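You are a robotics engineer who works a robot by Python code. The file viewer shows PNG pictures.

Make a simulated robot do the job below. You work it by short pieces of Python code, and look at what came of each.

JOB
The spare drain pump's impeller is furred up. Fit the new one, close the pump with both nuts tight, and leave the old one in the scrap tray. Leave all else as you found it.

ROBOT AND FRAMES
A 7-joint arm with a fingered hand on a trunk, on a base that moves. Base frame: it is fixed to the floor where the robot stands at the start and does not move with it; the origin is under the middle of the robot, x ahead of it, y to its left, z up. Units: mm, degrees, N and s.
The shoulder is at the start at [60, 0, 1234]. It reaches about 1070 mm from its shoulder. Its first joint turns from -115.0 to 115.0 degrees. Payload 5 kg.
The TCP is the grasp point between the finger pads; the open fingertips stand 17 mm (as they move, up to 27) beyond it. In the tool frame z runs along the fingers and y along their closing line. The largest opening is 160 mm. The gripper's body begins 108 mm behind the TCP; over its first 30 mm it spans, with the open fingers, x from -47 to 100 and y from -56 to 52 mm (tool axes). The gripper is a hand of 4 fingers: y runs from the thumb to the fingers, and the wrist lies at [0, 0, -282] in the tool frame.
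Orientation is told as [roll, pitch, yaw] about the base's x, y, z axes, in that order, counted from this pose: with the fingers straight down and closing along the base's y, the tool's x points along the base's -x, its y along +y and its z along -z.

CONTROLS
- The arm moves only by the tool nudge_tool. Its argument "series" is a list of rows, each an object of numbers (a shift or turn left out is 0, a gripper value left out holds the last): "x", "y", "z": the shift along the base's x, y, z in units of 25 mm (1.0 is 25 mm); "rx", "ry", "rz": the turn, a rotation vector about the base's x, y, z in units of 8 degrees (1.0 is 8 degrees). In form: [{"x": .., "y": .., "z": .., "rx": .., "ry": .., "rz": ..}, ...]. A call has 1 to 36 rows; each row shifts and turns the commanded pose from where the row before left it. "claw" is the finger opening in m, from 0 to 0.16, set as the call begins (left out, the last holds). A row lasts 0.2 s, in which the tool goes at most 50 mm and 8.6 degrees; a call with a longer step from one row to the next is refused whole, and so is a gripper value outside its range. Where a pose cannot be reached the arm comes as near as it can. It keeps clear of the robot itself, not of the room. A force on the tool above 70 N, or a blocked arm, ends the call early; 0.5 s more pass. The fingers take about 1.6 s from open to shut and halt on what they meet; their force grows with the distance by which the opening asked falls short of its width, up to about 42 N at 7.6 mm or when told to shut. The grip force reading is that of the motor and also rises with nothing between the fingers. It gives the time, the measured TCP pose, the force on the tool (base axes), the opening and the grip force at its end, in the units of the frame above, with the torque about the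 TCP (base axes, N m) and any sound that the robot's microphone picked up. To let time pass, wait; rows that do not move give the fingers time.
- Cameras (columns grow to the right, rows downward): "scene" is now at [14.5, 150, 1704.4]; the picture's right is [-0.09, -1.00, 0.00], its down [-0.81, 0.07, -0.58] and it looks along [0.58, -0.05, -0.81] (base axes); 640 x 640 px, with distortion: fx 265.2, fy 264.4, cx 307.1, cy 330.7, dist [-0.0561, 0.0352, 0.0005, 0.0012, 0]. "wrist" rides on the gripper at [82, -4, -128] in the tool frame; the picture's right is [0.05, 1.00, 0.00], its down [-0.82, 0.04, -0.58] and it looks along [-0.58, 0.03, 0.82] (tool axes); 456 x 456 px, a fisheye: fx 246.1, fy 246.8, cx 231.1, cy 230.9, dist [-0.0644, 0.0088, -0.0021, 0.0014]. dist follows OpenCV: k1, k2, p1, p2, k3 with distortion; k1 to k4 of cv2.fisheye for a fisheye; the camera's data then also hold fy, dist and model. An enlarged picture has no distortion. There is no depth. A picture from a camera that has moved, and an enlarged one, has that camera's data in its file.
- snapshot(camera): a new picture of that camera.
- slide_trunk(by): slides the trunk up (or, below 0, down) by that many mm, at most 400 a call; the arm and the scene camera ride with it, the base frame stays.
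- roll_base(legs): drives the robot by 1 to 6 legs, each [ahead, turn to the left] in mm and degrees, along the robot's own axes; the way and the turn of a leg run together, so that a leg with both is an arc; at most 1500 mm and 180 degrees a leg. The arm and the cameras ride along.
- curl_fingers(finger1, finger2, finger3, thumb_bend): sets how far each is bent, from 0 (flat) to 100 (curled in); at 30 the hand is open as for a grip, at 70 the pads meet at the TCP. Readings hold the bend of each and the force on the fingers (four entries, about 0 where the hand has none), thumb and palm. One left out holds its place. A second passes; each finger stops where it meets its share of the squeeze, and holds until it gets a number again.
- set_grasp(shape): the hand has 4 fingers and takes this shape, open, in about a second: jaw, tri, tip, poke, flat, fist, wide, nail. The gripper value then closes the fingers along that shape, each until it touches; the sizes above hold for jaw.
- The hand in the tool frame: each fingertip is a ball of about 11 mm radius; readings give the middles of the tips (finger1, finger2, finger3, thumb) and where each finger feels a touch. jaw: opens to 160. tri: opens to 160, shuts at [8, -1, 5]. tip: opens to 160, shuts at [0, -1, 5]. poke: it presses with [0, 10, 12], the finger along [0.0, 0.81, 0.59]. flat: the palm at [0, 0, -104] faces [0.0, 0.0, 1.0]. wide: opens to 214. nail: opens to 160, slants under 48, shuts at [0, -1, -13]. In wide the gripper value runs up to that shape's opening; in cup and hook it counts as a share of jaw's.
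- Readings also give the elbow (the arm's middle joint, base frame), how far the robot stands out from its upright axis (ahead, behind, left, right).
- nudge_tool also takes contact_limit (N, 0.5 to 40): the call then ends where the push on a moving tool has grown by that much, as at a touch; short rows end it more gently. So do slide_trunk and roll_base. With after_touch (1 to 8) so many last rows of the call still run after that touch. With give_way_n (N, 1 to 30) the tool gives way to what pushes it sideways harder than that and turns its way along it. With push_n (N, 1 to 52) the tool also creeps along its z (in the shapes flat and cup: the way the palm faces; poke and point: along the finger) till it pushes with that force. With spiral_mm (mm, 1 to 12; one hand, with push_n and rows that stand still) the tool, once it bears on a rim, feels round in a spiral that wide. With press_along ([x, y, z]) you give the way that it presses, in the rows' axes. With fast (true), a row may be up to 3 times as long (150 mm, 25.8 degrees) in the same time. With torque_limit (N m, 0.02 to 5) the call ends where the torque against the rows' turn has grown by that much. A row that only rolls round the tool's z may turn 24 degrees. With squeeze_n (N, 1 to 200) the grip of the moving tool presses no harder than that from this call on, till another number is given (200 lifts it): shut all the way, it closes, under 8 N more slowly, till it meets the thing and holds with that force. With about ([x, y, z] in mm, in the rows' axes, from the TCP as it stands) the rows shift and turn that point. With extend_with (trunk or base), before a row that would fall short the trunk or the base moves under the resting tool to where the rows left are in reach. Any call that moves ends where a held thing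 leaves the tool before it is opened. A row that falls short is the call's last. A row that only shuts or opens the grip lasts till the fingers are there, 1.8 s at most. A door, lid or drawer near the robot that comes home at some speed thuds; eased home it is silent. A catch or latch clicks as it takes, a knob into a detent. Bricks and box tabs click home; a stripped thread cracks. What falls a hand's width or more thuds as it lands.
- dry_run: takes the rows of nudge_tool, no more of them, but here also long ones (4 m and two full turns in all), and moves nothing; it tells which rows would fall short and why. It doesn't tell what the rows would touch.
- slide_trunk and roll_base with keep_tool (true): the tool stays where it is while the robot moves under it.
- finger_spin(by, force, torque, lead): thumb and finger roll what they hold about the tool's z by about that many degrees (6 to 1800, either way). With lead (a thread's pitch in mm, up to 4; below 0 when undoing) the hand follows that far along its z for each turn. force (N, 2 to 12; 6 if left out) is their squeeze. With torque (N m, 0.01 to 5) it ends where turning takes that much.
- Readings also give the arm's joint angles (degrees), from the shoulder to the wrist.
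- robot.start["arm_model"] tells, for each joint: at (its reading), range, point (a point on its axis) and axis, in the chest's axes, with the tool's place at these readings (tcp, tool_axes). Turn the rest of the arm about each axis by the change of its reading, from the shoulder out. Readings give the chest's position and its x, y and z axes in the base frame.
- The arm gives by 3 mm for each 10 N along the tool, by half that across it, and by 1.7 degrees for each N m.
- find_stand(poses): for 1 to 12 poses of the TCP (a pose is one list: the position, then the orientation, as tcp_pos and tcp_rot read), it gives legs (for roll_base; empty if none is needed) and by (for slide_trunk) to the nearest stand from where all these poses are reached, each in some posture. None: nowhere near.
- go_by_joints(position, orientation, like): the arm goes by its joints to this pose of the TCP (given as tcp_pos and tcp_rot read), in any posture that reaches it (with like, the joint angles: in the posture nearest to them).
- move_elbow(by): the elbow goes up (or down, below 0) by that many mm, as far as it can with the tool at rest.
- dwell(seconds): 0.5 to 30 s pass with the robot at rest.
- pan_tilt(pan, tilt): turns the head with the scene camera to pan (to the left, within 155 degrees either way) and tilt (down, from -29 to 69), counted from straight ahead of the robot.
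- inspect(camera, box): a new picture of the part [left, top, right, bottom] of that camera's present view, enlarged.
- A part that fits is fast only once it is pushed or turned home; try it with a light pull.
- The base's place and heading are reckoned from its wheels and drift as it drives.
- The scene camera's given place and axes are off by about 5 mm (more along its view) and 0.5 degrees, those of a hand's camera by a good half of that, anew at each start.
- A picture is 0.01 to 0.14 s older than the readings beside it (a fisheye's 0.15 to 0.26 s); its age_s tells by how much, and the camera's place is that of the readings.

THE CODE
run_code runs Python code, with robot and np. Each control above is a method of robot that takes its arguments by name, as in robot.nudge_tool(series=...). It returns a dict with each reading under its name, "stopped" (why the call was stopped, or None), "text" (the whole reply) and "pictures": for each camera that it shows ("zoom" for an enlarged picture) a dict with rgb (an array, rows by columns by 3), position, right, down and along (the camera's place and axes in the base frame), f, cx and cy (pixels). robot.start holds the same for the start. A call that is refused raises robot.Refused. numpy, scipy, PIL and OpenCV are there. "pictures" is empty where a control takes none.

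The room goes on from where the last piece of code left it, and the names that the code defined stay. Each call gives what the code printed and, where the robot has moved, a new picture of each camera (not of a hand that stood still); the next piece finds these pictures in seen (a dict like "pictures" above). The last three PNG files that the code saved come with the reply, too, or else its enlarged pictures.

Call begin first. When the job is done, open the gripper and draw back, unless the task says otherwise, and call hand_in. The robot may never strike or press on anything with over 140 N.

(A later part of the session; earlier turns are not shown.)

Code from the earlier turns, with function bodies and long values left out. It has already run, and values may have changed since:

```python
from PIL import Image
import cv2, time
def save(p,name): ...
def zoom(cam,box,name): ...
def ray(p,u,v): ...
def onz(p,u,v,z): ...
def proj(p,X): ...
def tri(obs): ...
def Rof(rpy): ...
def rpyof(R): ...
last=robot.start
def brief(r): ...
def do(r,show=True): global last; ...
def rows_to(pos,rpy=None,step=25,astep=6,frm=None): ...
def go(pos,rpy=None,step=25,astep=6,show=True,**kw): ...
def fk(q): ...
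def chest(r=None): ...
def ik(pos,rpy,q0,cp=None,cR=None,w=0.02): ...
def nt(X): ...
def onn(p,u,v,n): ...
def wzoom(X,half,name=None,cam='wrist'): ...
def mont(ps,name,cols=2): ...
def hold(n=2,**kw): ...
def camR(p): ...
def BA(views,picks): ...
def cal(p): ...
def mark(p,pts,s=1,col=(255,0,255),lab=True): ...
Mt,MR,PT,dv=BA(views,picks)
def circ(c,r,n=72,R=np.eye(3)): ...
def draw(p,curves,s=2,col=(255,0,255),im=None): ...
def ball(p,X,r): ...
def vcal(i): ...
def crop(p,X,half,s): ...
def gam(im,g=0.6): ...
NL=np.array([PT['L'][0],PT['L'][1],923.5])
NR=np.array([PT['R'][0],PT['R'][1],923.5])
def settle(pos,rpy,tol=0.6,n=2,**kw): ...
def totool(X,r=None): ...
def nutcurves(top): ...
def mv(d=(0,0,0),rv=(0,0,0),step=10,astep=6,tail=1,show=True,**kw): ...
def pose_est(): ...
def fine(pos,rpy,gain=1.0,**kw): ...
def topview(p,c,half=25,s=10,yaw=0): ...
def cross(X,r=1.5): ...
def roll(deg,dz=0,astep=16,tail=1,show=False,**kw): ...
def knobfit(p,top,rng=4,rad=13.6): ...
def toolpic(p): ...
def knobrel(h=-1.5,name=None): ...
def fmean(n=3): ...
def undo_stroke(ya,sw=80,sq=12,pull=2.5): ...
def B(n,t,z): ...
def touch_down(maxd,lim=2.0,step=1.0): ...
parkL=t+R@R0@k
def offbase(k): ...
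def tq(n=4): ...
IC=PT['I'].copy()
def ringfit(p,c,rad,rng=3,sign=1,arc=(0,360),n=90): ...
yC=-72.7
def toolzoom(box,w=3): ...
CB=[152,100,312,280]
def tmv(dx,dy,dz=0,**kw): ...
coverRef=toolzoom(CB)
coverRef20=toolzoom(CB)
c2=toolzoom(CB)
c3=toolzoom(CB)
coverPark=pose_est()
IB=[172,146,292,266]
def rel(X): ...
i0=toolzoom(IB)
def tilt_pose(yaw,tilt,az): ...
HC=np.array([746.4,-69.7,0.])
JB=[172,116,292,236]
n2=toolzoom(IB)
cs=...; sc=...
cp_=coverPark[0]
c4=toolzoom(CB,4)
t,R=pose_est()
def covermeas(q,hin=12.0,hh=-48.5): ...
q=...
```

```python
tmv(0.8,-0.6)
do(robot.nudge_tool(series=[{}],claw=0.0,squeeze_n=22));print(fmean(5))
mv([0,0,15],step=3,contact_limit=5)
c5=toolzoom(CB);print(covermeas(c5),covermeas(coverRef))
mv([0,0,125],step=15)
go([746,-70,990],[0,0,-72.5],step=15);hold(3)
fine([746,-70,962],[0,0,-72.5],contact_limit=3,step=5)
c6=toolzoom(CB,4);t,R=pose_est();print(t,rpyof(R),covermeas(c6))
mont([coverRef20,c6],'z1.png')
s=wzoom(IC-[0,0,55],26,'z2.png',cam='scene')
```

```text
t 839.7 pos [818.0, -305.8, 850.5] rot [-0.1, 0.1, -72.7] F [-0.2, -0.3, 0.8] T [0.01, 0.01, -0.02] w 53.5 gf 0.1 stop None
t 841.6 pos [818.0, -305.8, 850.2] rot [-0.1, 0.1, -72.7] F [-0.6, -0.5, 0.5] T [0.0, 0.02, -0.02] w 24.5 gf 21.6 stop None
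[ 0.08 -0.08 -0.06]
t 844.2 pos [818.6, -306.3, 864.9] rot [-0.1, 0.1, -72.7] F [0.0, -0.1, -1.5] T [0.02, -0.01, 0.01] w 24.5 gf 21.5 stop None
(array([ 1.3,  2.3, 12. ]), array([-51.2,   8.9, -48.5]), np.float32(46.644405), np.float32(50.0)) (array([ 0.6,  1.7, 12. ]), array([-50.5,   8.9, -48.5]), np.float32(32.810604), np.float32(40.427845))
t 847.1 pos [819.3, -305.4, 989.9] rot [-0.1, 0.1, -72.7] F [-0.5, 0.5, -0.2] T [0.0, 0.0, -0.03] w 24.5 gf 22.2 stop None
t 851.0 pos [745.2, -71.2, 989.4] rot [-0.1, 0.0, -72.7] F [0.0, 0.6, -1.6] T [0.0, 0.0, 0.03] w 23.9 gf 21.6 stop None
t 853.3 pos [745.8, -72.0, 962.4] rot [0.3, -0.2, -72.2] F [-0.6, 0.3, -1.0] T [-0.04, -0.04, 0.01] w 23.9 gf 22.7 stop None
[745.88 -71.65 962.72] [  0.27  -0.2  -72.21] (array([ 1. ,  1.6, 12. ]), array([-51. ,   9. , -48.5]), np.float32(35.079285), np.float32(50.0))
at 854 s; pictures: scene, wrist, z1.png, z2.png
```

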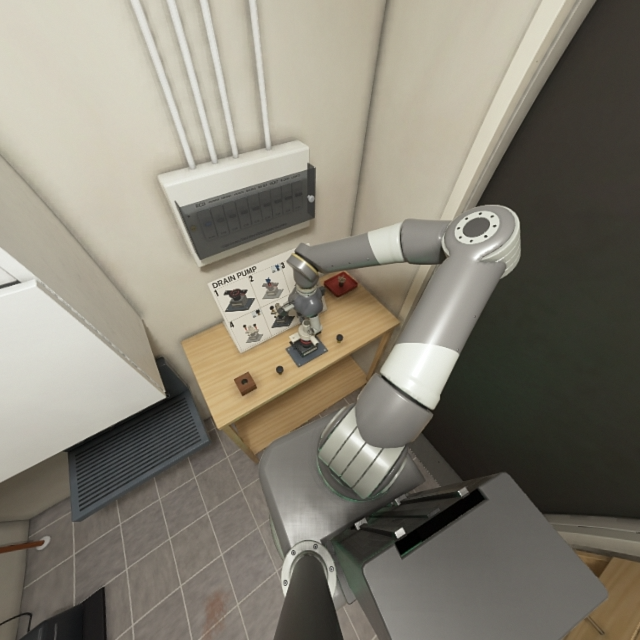

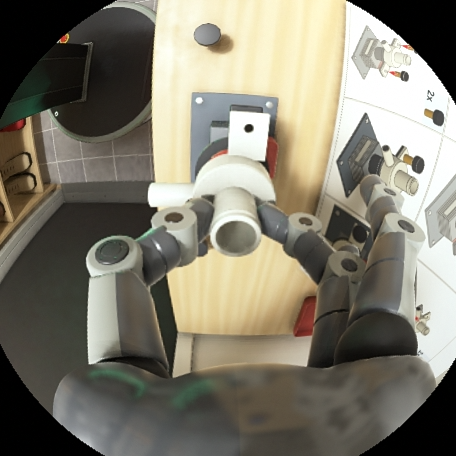

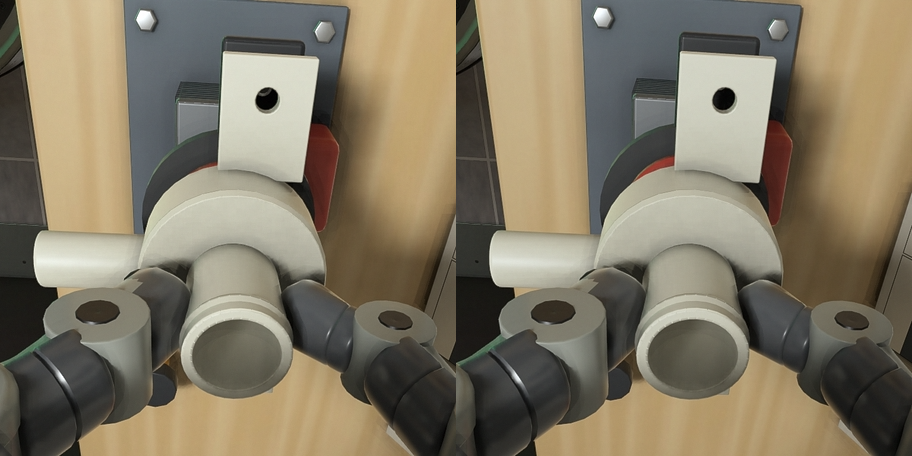

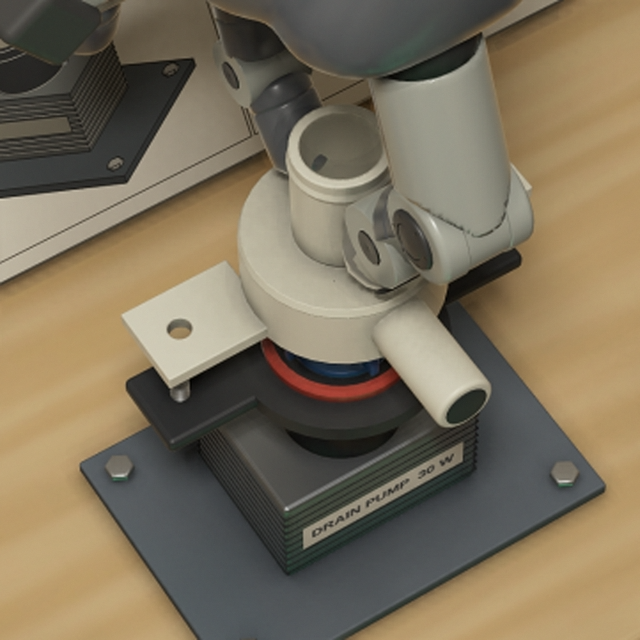

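```python
mv([0,0,-6],step=2,contact_limit=3)
c7=toolzoom(CB,4)
def shift(a,b,box):
    x0,y0,x1,y1=box
    A=cv2.cvtColor(a['rgb'],cv2.COLOR_RGB2GRAY).astype(np.float32);Bm=cv2.cvtColor(b['rgb'],cv2.COLOR_RGB2GRAY).astype(np.float32)
    m=10;X0=max(x0-m,0);Y0=max(y0-m,0)
    r=cv2.matchTemplate(Bm[Y0:y1+m,X0:x1+m],A[y0:y1,x0:x1],cv2.TM_CCOEFF_NORMED)
    _,v,_,(i,j)=cv2.minMaxLoc(r)
    def sub(a,b,c): return 0.5*(a-c)/(a-2*b+c)
    di=sub(*r[j,i-1:i+2]) if 0<i<r.shape[1]-1 else 0;dj=sub(*r[j-1:j+2,i]) if 0<j<r.shape[0]-1 else 0
    return np.array([i+di+X0-x0,j+dj+Y0-y0,v])
for n,bx in dict(boltF=(132,6,162,36),boltB=(310,16,340,46),ear=(215,32,310,49),flangeL=(138,130,200,170),red=(322,120,345,225),hole=(250,82,285,118),outlet=(28,225,90,290)).items(): print(n,shift(coverRef20,c7,bx))
mv([0,0,-8],step=2,contact_limit=2.5)
c8=toolzoom([222,102,274,154],4)
mont([c7,gam(c8['rgb'])],'z1.png');print(pose_est()[0])
```

```text
t 855.1 pos [746.4, -71.5, 956.2] rot [0.3, -0.1, -72.2] F [-0.1, -0.9, -1.7] T [0.0, 0.01, -0.01] w 23.9 gf 21.6 stop None
boltF [-0.54 -2.67  0.97]
boltB [-0.41 -1.91  0.95]
ear [ 1.07 -3.38  0.97]
flangeL [ 0.   -2.9   0.99]
red [-0.71 -1.88  0.94]
hole [ 1.02 -0.01  0.99]
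outlet [-0.28  0.1   0.99]
t 857.2 pos [747.8, -70.7, 948.5] rot [0.3, -0.1, -72.2] F [0.6, 0.4, -0.8] T [-0.05, 0.0, -0.03] w 23.9 gf 22.1 stop None
[747.53 -70.51 949.15]
at 858 s; pictures: scene, wrist, z1.png
```

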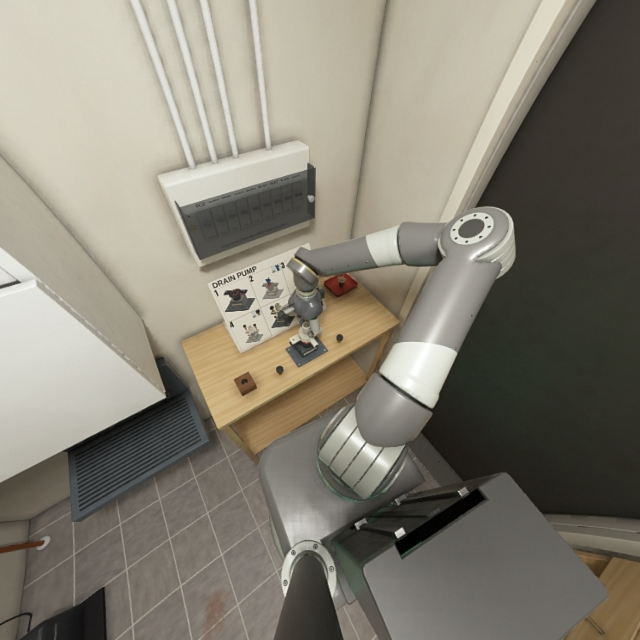

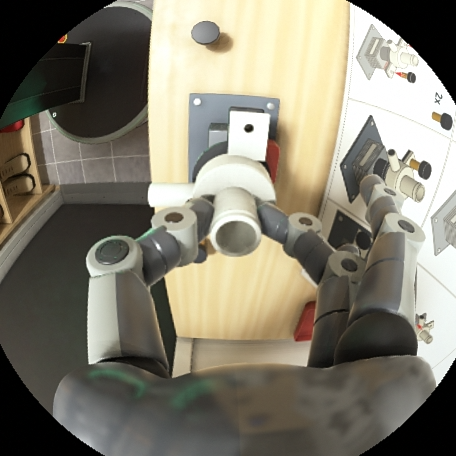

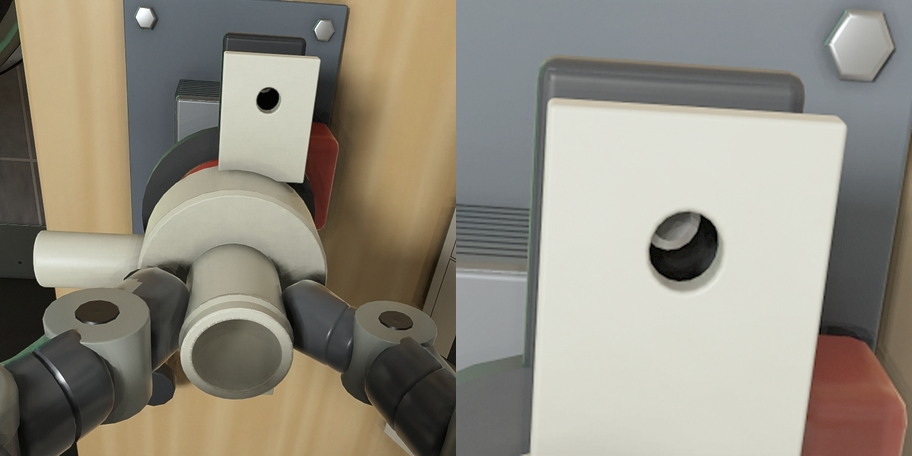

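```python
tmv(-1.2,-1.0)
c9=toolzoom([222,102,274,154],4)
mv([0,0,-7],step=1,contact_limit=2.5);print(fmean(3))
c10=toolzoom([222,102,274,154],2)
mont([gam(c9['rgb']),gam(c10['rgb'])],'z1.png');print(pose_est()[0])
s=wzoom(IC-[0,0,55],26,'z2.png',cam='scene')
```

```text
t 858.8 pos [744.7, -70.5, 949.7] rot [0.3, -0.2, -72.2] F [0.5, 0.5, -1.4] T [-0.04, -0.01, -0.02] w 23.9 gf 22.2 stop None
t 861.5 pos [745.2, -70.8, 941.7] rot [0.3, -0.2, -72.2] F [-0.4, -0.4, -0.5] T [0.01, 0.02, -0.04] w 23.9 gf 21.5 stop None
[-0.06  0.22 -0.74]
[744.79 -70.49 942.03]
at 863 s; pictures: scene, wrist, z1.png, z2.png
```

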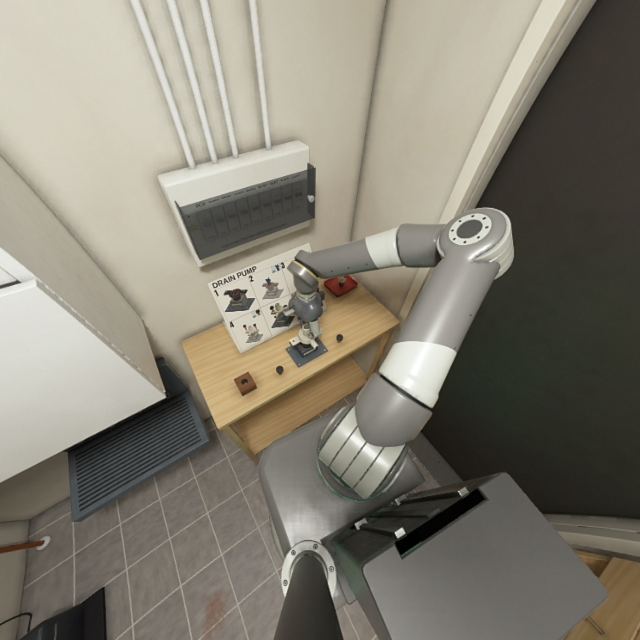

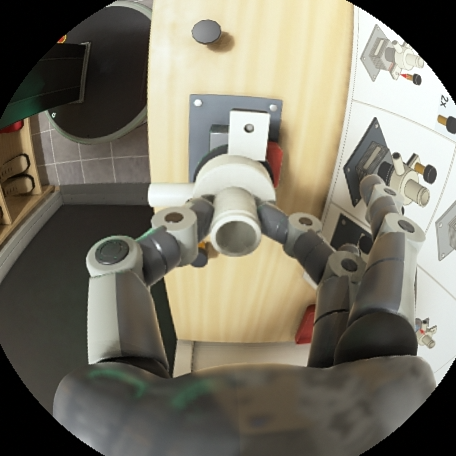

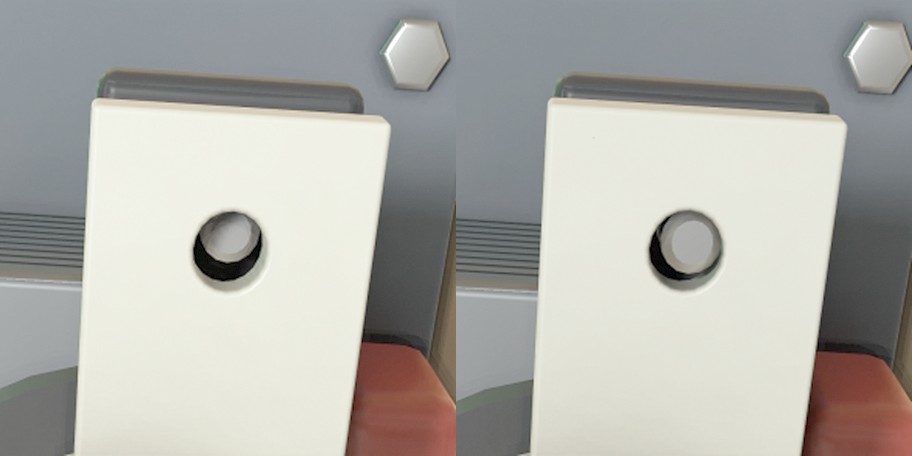

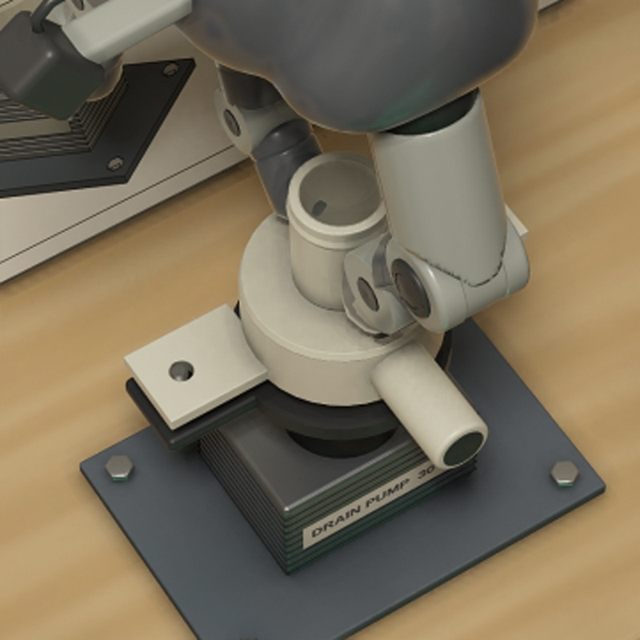

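```python
tmv(-0.4,0.3)
f=touch_down(12,lim=4)
c11=toolzoom(CB,2)
hold(2,squeeze_n=3);hold(5,claw=0.055)
mv([0,0,45],step=8,contact_limit=4)
go([740,-72,985],[0,0,17.3],astep=8,claw=0.09);hold(4)
p=cal(wzoom(IC-[0,0,55],70))
Image.fromarray(draw(p,[circ(PT['I'],11.8),circ(np.r_[NL[:2],892],2.5),circ(np.r_[NR[:2],892],2.5)])).save('z1.png')
s=wzoom(IC-[0,0,55],26,'z2.png',cam='scene');mont([coverRef,c11],'z3.png')
```

```text
t 863.2 pos [745.2, -70.8, 941.8] rot [0.3, -0.1, -72.2] F [0.1, 0.6, -0.5] T [0.0, 0.02, 0.03] w 23.9 gf 22.2 stop None
t 865.9 pos [744.0, -69.0, 933.2] rot [0.3, -0.2, -72.2] F [-0.5, 0.3, 1.6] T [0.0, -0.02, -0.02] w 24.3 gf 21.9 stop stopped in row 11: the force on the tool changed by as much as was asked; the commanded pose now lies on the row's line, as far along as the tool got
mean f [0.07 0.35 0.21] pos [744.1, -69.1, 933.2]
t 872.4 pos [745.3, -68.5, 978.3] rot [0.3, -0.2, -72.2] F [-0.3, 0.0, 0.0] T [-0.06, -0.03, -0.02] w 55.6 gf 0.1 stop None
t 875.5 pos [739.8, -73.6, 986.5] rot [0.1, 0.1, 17.1] F [-0.4, 0.5, 0.8] T [-0.03, -0.01, 0.0] w 88.7 gf 0.0 stop None
at 876 s; pictures: scene, wrist, z1.png, z2.png, z3.png
```

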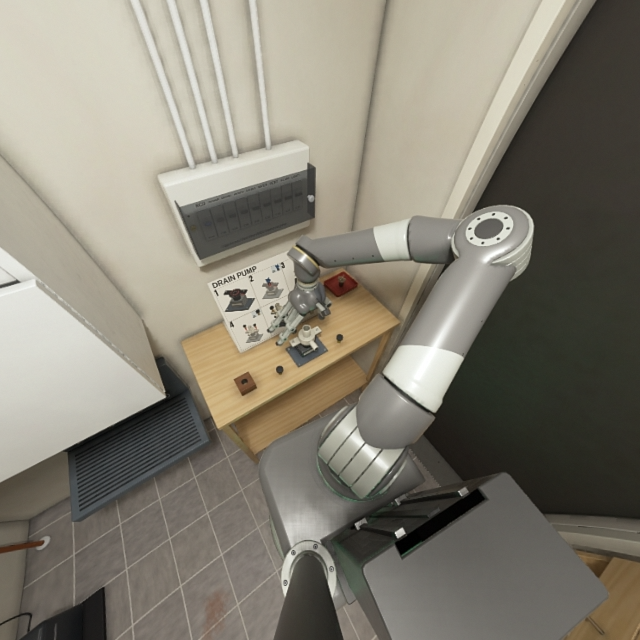

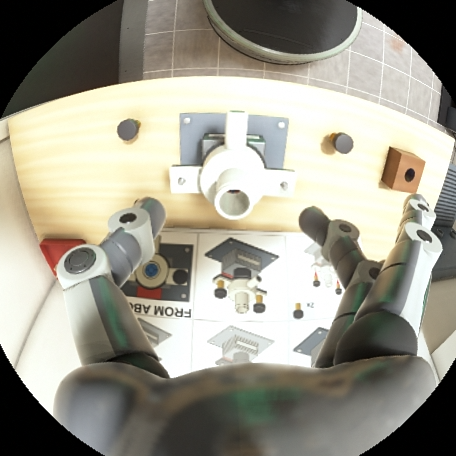

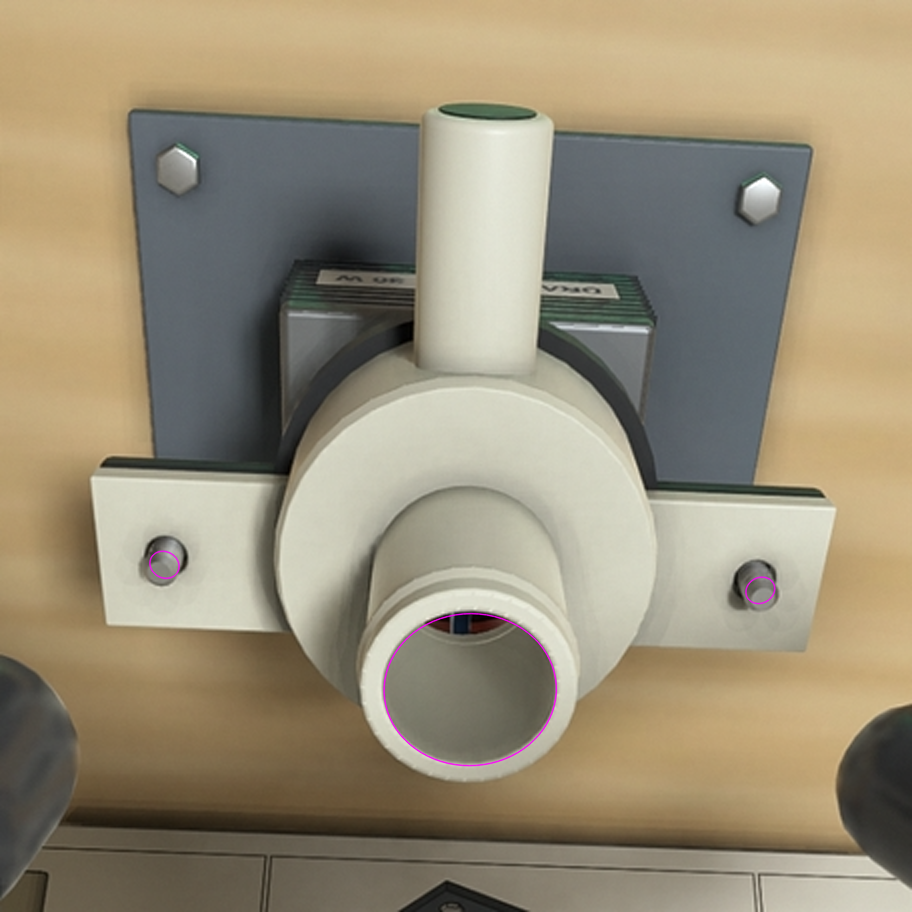

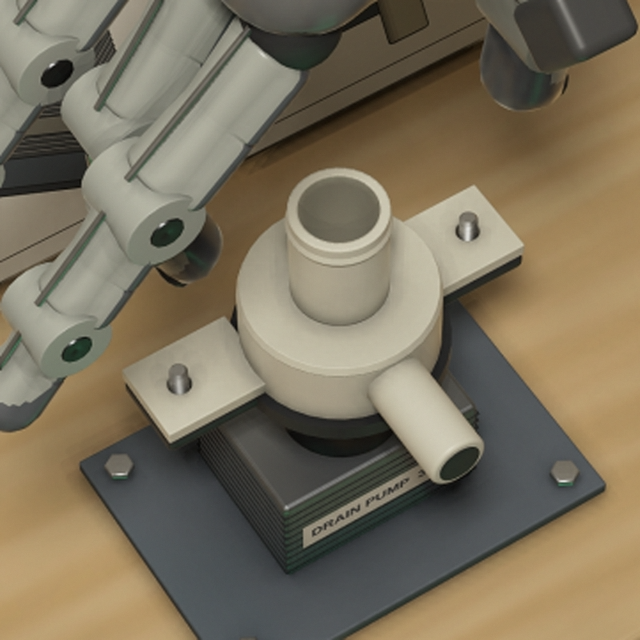

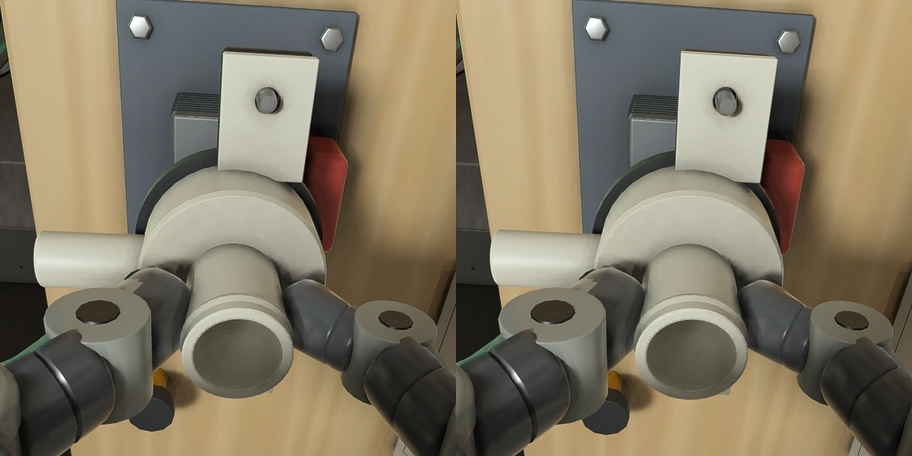

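```python
def knobrel(h=-1.5,name=None,w=3):
    if w: hold(w)
    r=robot.inspect(camera='wrist',box=[172,146,292,266]);p=toolpic(r['pictures']['zoom'])
    c,sc=knobfit(p,np.array([0,0,h]),rng=6)
    if name:
        q=dict(p);q['rgb']=gam(p['rgb']);Image.fromarray(draw(q,nutcurves(c))).save(name)
    return c,sc
go([parkL[0],parkL[1],985],[0,0,-73],astep=8,step=15,claw=0.048)
go([parkL[0],parkL[1],870],[0,0,-73],step=15);hold(3)
fine([parkL[0],parkL[1],835.5],[0,0,-73],step=5,contact_limit=2.5)
k,sc=knobrel();print(k,sc,pose_est()[0])
roll(40,astep=8);k2,sc=knobrel();print(k2,sc,pose_est()[0]);o2=offbase(k2)
roll(-40,astep=8);k,sc=knobrel(name='z1.png');print(k,sc,pose_est()[0]);print(offbase(k),o2)
```

```text
t 879.2 pos [671.5, 53.2, 984.4] rot [-0.1, -0.3, -72.8] F [0.9, 0.3, 0.3] T [-0.01, 0.02, 0.0] w 48.5 gf 0.1 stop None
t 881.2 pos [674.8, 51.6, 871.7] rot [0.0, 0.3, -72.7] F [0.1, 0.6, 0.4] T [-0.02, -0.03, -0.01] w 48.5 gf 0.0 stop None
t 883.8 pos [673.0, 54.1, 833.9] rot [-0.2, 0.3, -73.1] F [0.2, 0.7, -0.1] T [0.02, 0.05, -0.01] w 48.5 gf 0.1 stop None
[ 1.3  1.  -1.5] 36.768074 [672.27  54.42 834.38]
[ 1.7  0.1 -1.5] 34.322235 [672.73  54.   834.24]
[ 0.5  0.9 -1.5] 36.115772 [672.35  52.58 834.09]
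[ 1.01 -0.22  0.  ] [ 1.48 -0.84  0.  ]
at 889 s; pictures: scene, wrist, z1.png
```

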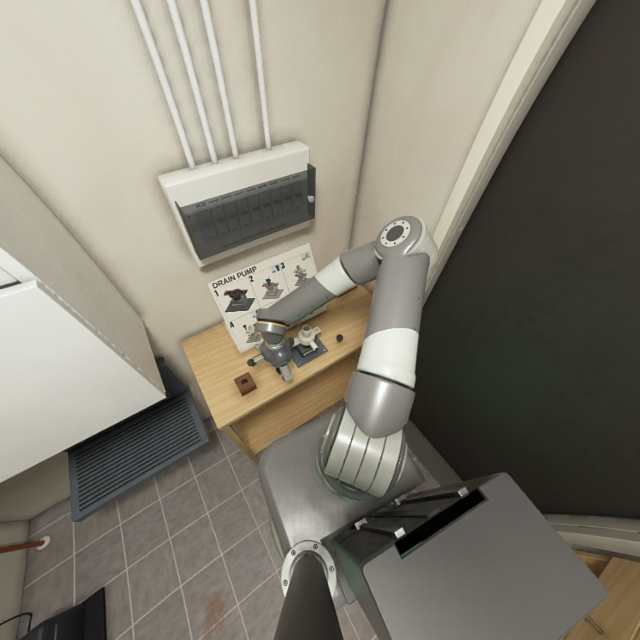

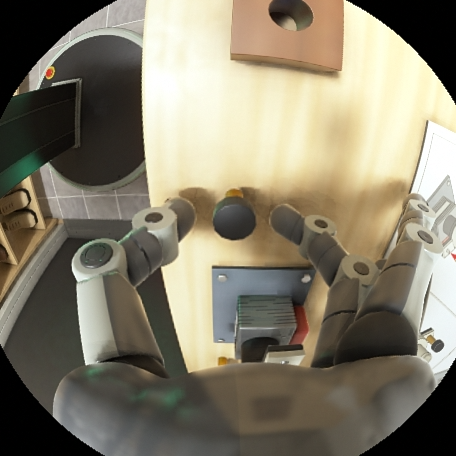

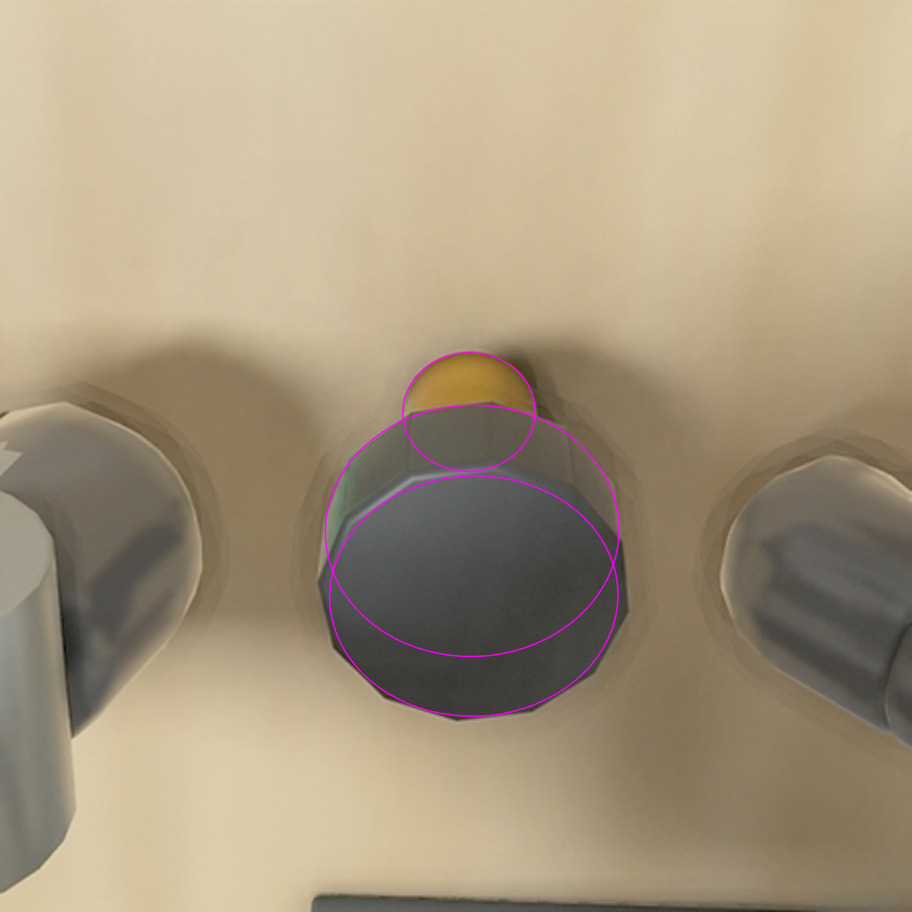

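```python
tmv(-0.2,1.0,0.8);k,sc=knobrel();print(k,sc,pose_est()[0])
hold(4,claw=0.034)
do(robot.nudge_tool(series=[{}],claw=0.0,squeeze_n=4));hold(3);hold(3,squeeze_n=13);print(fmean(3),last['touch'])
mv([0,0,15],step=3,contact_limit=4)
k,sc=knobrel(name='z1.png');print(k,sc)
```

```text
t 889.4 pos [674.0, 52.8, 834.2] rot [0.0, 0.2, -73.3] F [0.8, -1.6, -0.4] T [-0.01, -0.03, -0.01] w 48.5 gf 0.0 stop None
[ 0.2 -0.4 -1.5] 36.514442 [673.73  52.99 834.56]
t 893.0 pos [673.8, 52.8, 834.1] rot [0.0, 0.2, -73.3] F [0.5, 0.0, -0.2] T [-0.01, 0.01, 0.0] w 24.5 gf 4.0 stop None
[ 0.05  0.12 -0.05] [None, [-0.4, 14.2, 5.5], None, [-0.6, -12.4, 5.3]]
t 897.3 pos [673.1, 53.3, 849.9] rot [0.0, 0.2, -73.3] F [0.6, -0.7, -0.3] T [0.02, 0.01, 0.02] w 21.8 gf 13.0 stop None
[ 0.6  0.7 -1.5] 35.369892
at 898 s; pictures: scene, wrist, z1.png
```

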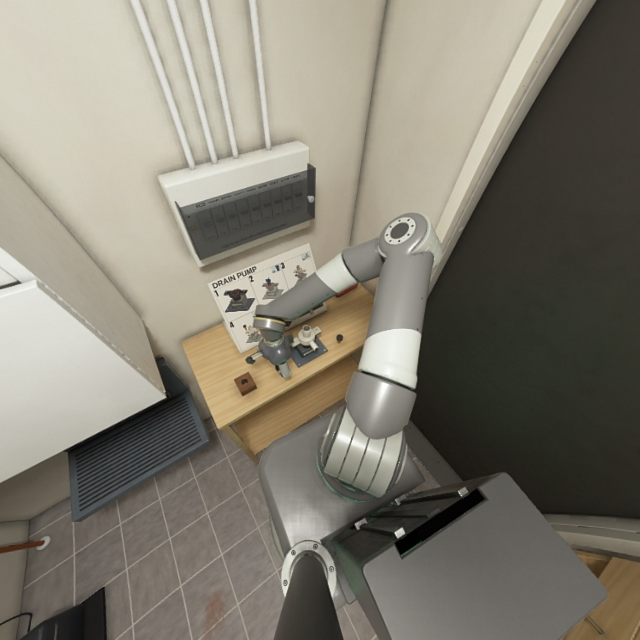

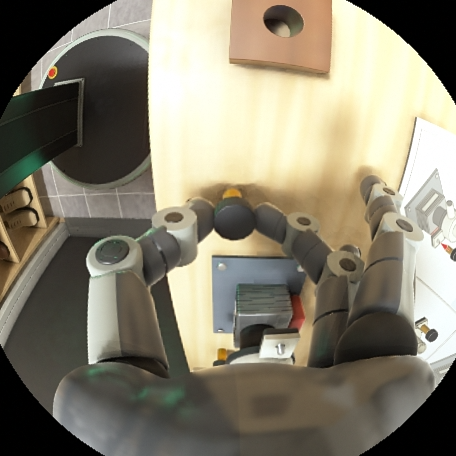

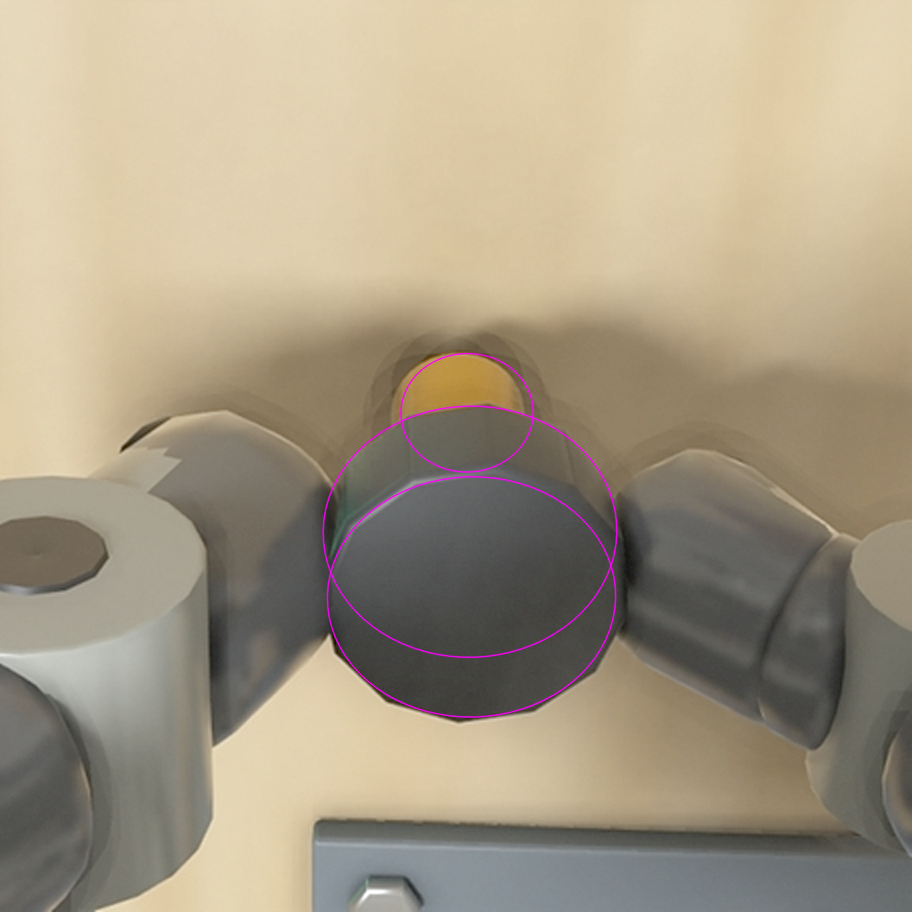

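```python
f=touch_down(22,lim=2)
hold(3,squeeze_n=2);hold(4,claw=0.036)
k,sc=knobrel();print(k,sc,pose_est()[0])
for i in range(3):
    if abs(k[1]-1.1)<0.35: break
    tmv(0,k[1]-1.1,show=False);k,sc=knobrel();print(k,sc,pose_est()[0])
do(robot.nudge_tool(series=[{}],claw=0.0,squeeze_n=4));hold(3);hold(3,squeeze_n=13);print(fmean(3),last['touch'])
mv([0,0,15],step=3,contact_limit=4)
k,sc=knobrel(name='z1.png');print(k,sc)
```

```text
t 902.2 pos [672.9, 52.7, 834.1] rot [0.0, 0.2, -73.3] F [-0.2, 0.5, 1.4] T [0.0, -0.01, 0.04] w 21.9 gf 13.4 stop stopped in row 18: the force on the tool changed by as much as was asked; the commanded pose now lies on the row's line, as far along as the tool got
mean f [-0.12 -0.02  0.85] pos [672.9, 52.7, 834.1]
[ 1.   0.2 -1.5] 34.34772 [672.81  52.9  834.11]
[ 1.6  1.  -1.5] 35.062675 [672.29  53.97 834.11]
t 908.8 pos [672.4, 53.9, 834.3] rot [0.0, 0.2, -73.3] F [0.5, -0.5, -1.0] T [-0.01, -0.01, 0.01] w 24.9 gf 3.9 stop None
[-0.12 -0.05 -0.23] [None, [0.2, 13.1, 6.7], None, [0.2, -14.0, 3.8]]
t 912.8 pos [671.7, 52.0, 849.4] rot [0.0, 0.2, -73.3] F [0.1, 0.4, 0.0] T [-0.01, 0.01, 0.01] w 23.5 gf 12.8 stop None
[ 1.6 -0.3 -1.5] 35.420616
at 914 s; pictures: scene, wrist, z1.png
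```

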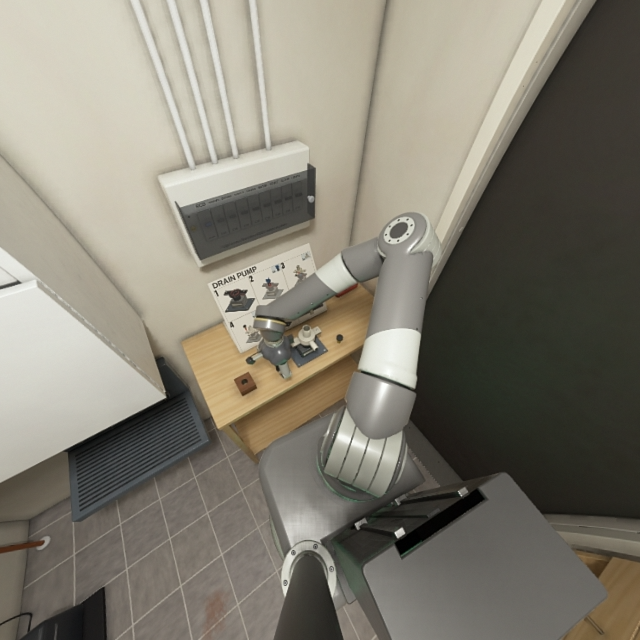

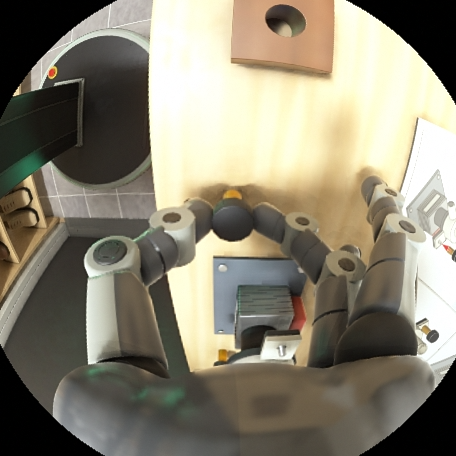

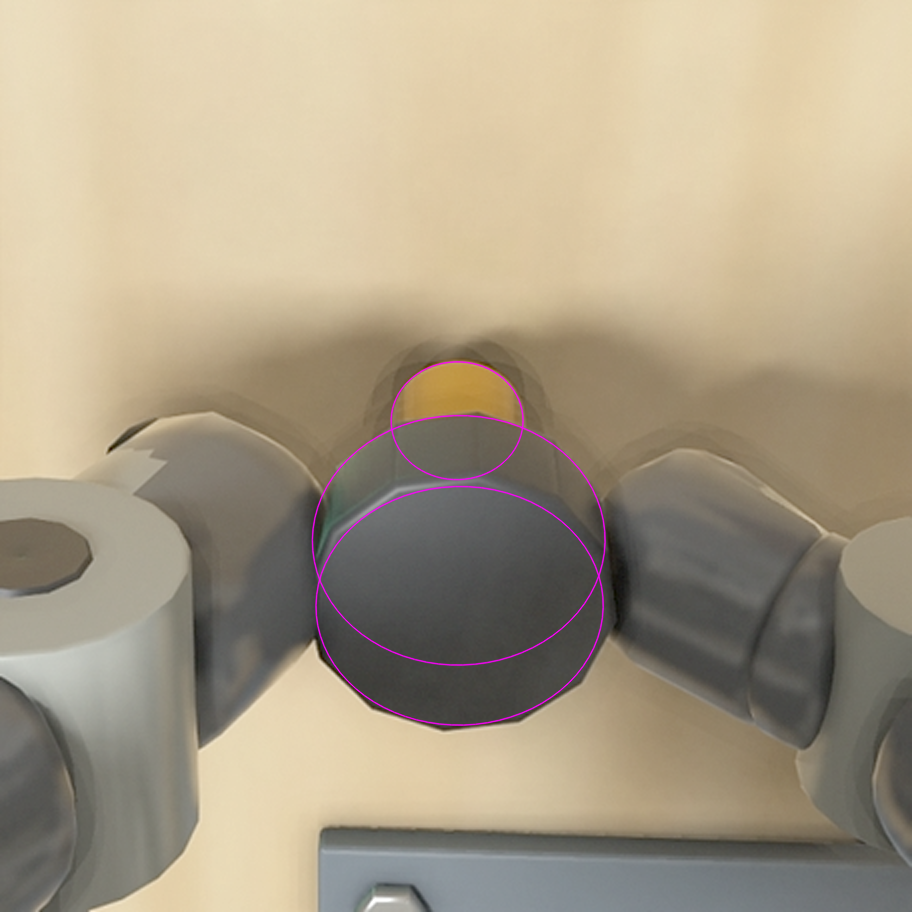

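```python
mv([0,0,125],step=15)
go([NL[0],NL[1],975],[0,0,-42],step=12,astep=6);hold(3)
fine([NL[0],NL[1],956],[0,0,-42],step=5,contact_limit=2.5)
SB=[197,138,267,208]
q=toolzoom(SB,4);t,R=pose_est();print(t,rpyof(R))
st=rel(np.r_[NL[:2],892.5]);print(st)
q['rgb']=gam(q['rgb'],0.8)
Image.fromarray(draw(q,[circ(st,1.9),circ(st-[0,0,5],3.75),circ([0.6,-0.3,-36],7)])).save('z1.png')
s=wzoom(NL-[0,0,20],18,'z2.png',cam='scene')
```

```text
t 915.7 pos [671.7, 51.8, 974.4] rot [0.1, 0.2, -73.3] F [0.1, 0.4, -0.6] T [-0.04, -0.04, -0.02] w 23.5 gf 13.2 stop None
t 917.8 pos [738.4, -18.8, 975.0] rot [-0.1, -0.3, -42.0] F [0.7, 0.1, 0.4] T [-0.01, -0.03, 0.0] w 23.5 gf 13.4 stop None
t 919.9 pos [738.3, -16.1, 955.6] rot [0.1, 0.4, -42.1] F [-0.3, 0.6, -0.2] T [-0.03, -0.02, -0.02] w 23.5 gf 13.3 stop None
[738.08 -16.31 955.77] [  0.07   0.35 -42.11]
[  1.18  -1.37 -63.26]
at 921 s; pictures: scene, wrist, z1.png, z2.png
```

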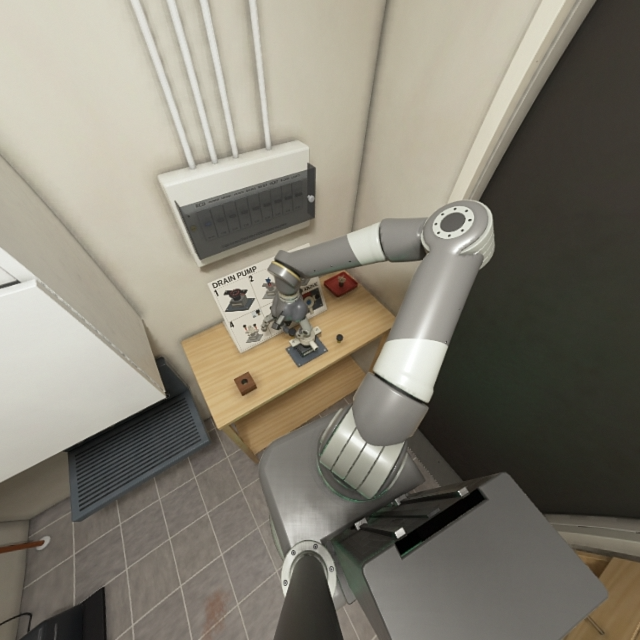

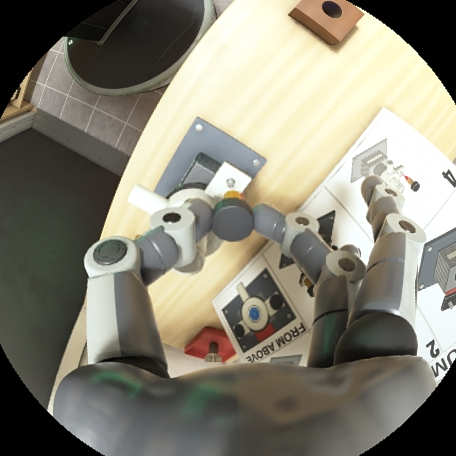

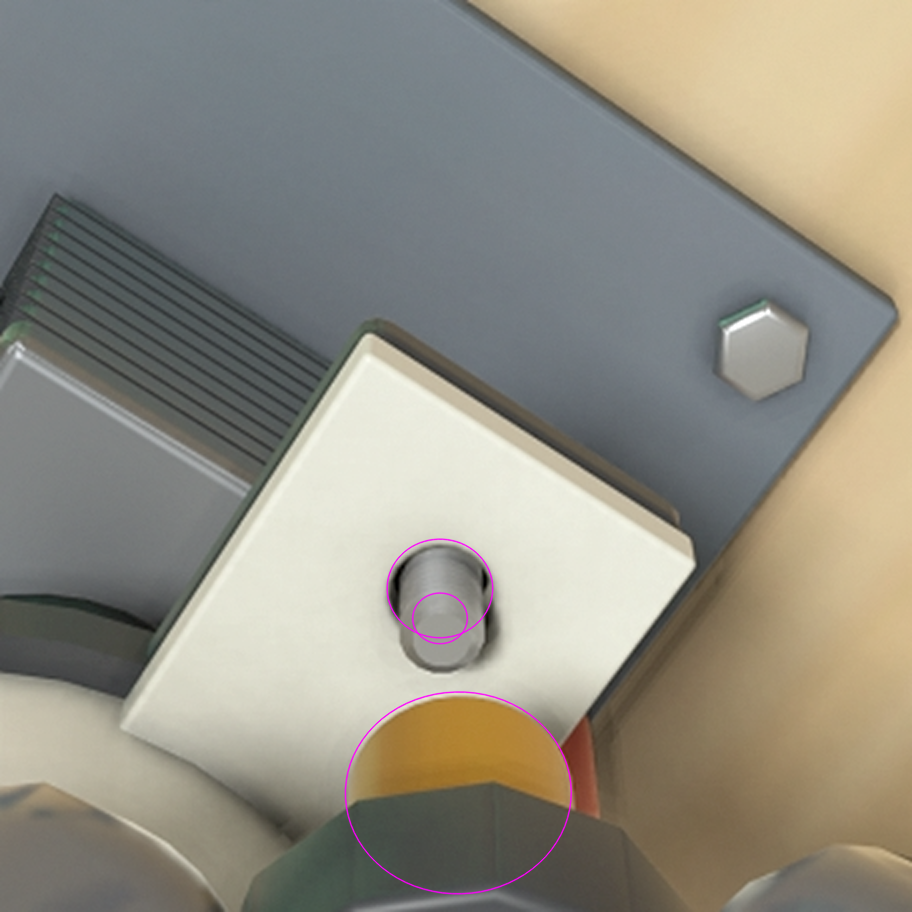

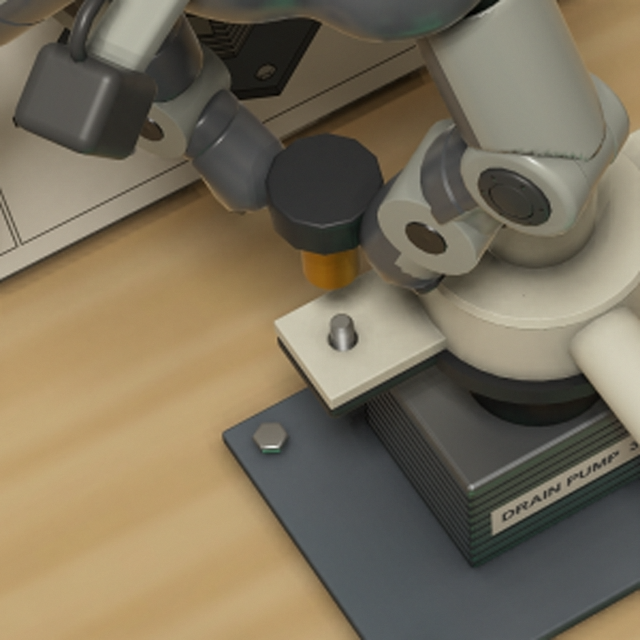

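```python
zE=st[2]-5
px=lambda u,v:(u/2-0.25,v/2-0.25)
eA=onz(q,*px(371,337),zE);eB=onz(q,*px(693,565),zE);stud=onz(q,*px(443,641),st[2]+3)
print(eA,eB,stud,onz(q,*px(440,592),zE))
tmv(0.8,-0.9,-20,step=4,contact_limit=2)
q=toolzoom(SB,4);t,R=pose_est();print(t,rpyof(R))
zE2=887.5-t[2]
dA=eA-stud;dB=eB-stud
nutb=np.array([0.7,-0.3,zE2])
Image.fromarray(draw(q,cross(nutb+[dA[0],dA[1],0],1)+cross(nutb+[dB[0],dB[1],0],1)+[circ([0.7,-0.3,-36],7)])).save('z1.png')
s=wzoom(NL-[0,0,20],18,'z2.png',cam='scene')
```

```text
[-16.72  -6.96 -68.26] [ -1.55  16.44 -68.26] [  1.52  -1.11 -60.26] [  1.45  -1.31 -68.26]
t 922.4 pos [739.1, -17.6, 935.4] rot [0.1, 0.4, -42.1] F [0.6, 0.4, -0.8] T [0.02, -0.02, 0.04] w 23.5 gf 13.3 stop None
[738.31 -17.46 935.8 ] [  0.03   0.37 -42.09]
at 923 s; pictures: scene, wrist, z1.png, z2.png
```

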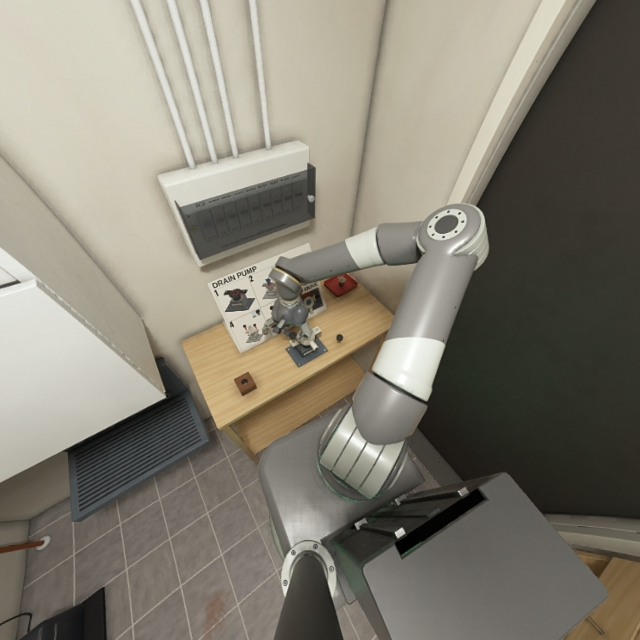

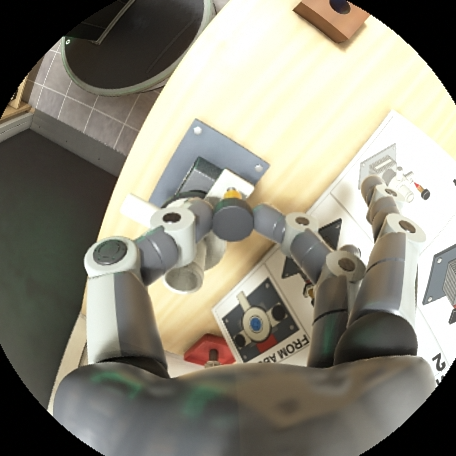

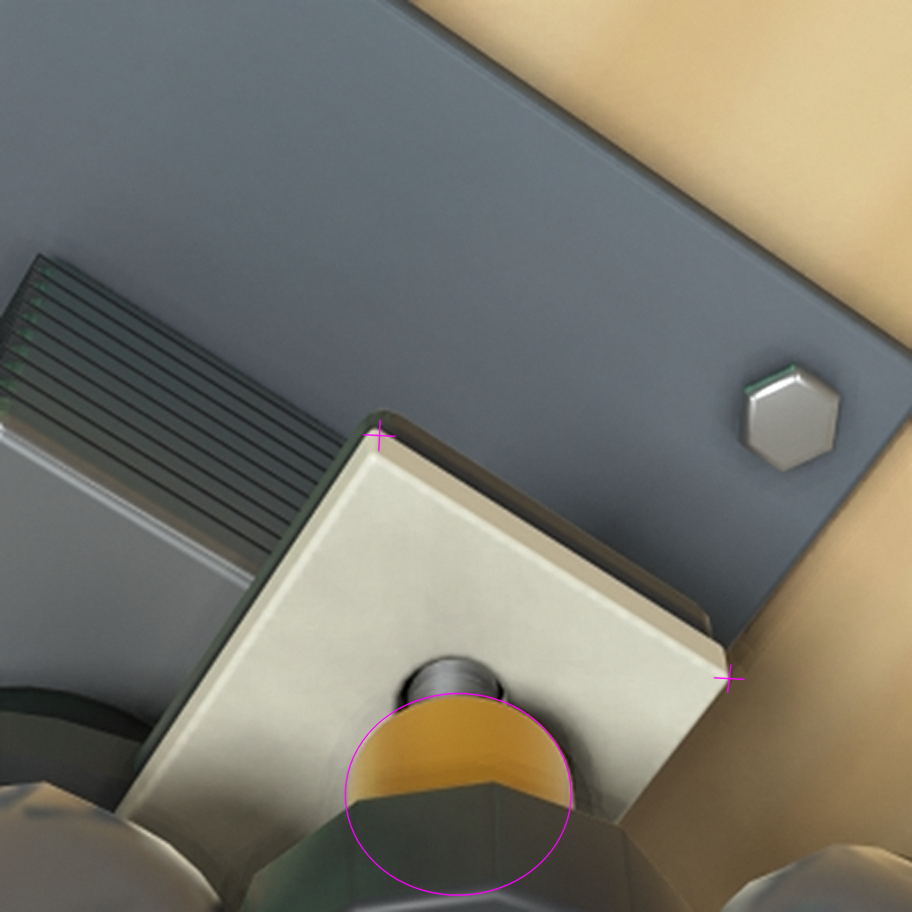

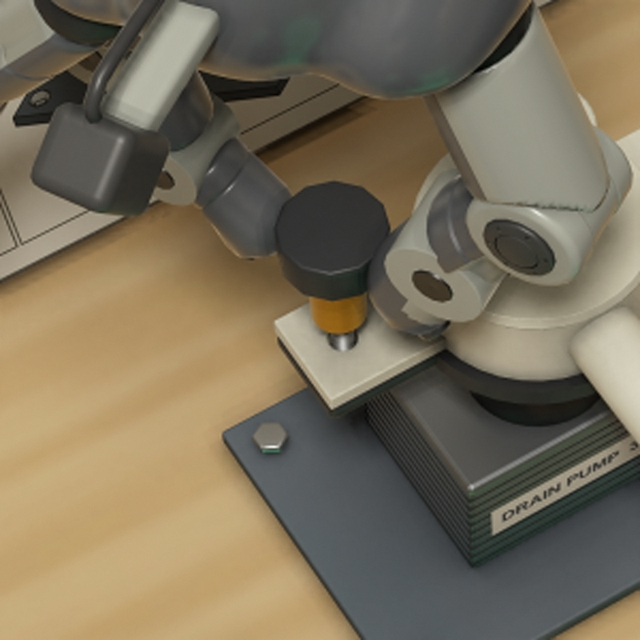

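```python
f=touch_down(12,lim=2.5,step=0.7)
q=toolzoom(SB,2);t,R=pose_est();print(t,rpyof(R),knobrel(w=0))
nutb=np.array([0.7,-0.3,887.5-t[2]])
Image.fromarray(draw(q,cross(nutb+[dA[0],dA[1],0],1)+cross(nutb+[dB[0],dB[1],0],1)+[circ([0.7,-0.3,-36],7)])).save('z1.png')
s=wzoom(NL-[0,0,20],18,'z2.png',cam='scene')
```

```text
t 926.1 pos [739.0, -16.8, 927.2] rot [0.1, 0.4, -42.1] F [-0.8, -0.8, -2.3] T [0.04, 0.04, -0.01] w 23.4 gf 13.0 stop stopped in row 12: the force on the tool changed by as much as was asked; the commanded pose now lies on the row's line, as far along as the tool got
mean f [-0.46 -0.33 -1.79] pos [739.1, -16.8, 927.2]
[738.77 -16.53 927.86] [  0.06   0.36 -42.09] (array([ 1.4, -0.2, -1.5]), np.float32(27.700039))
at 927 s; pictures: scene, wrist, z1.png, z2.png
```

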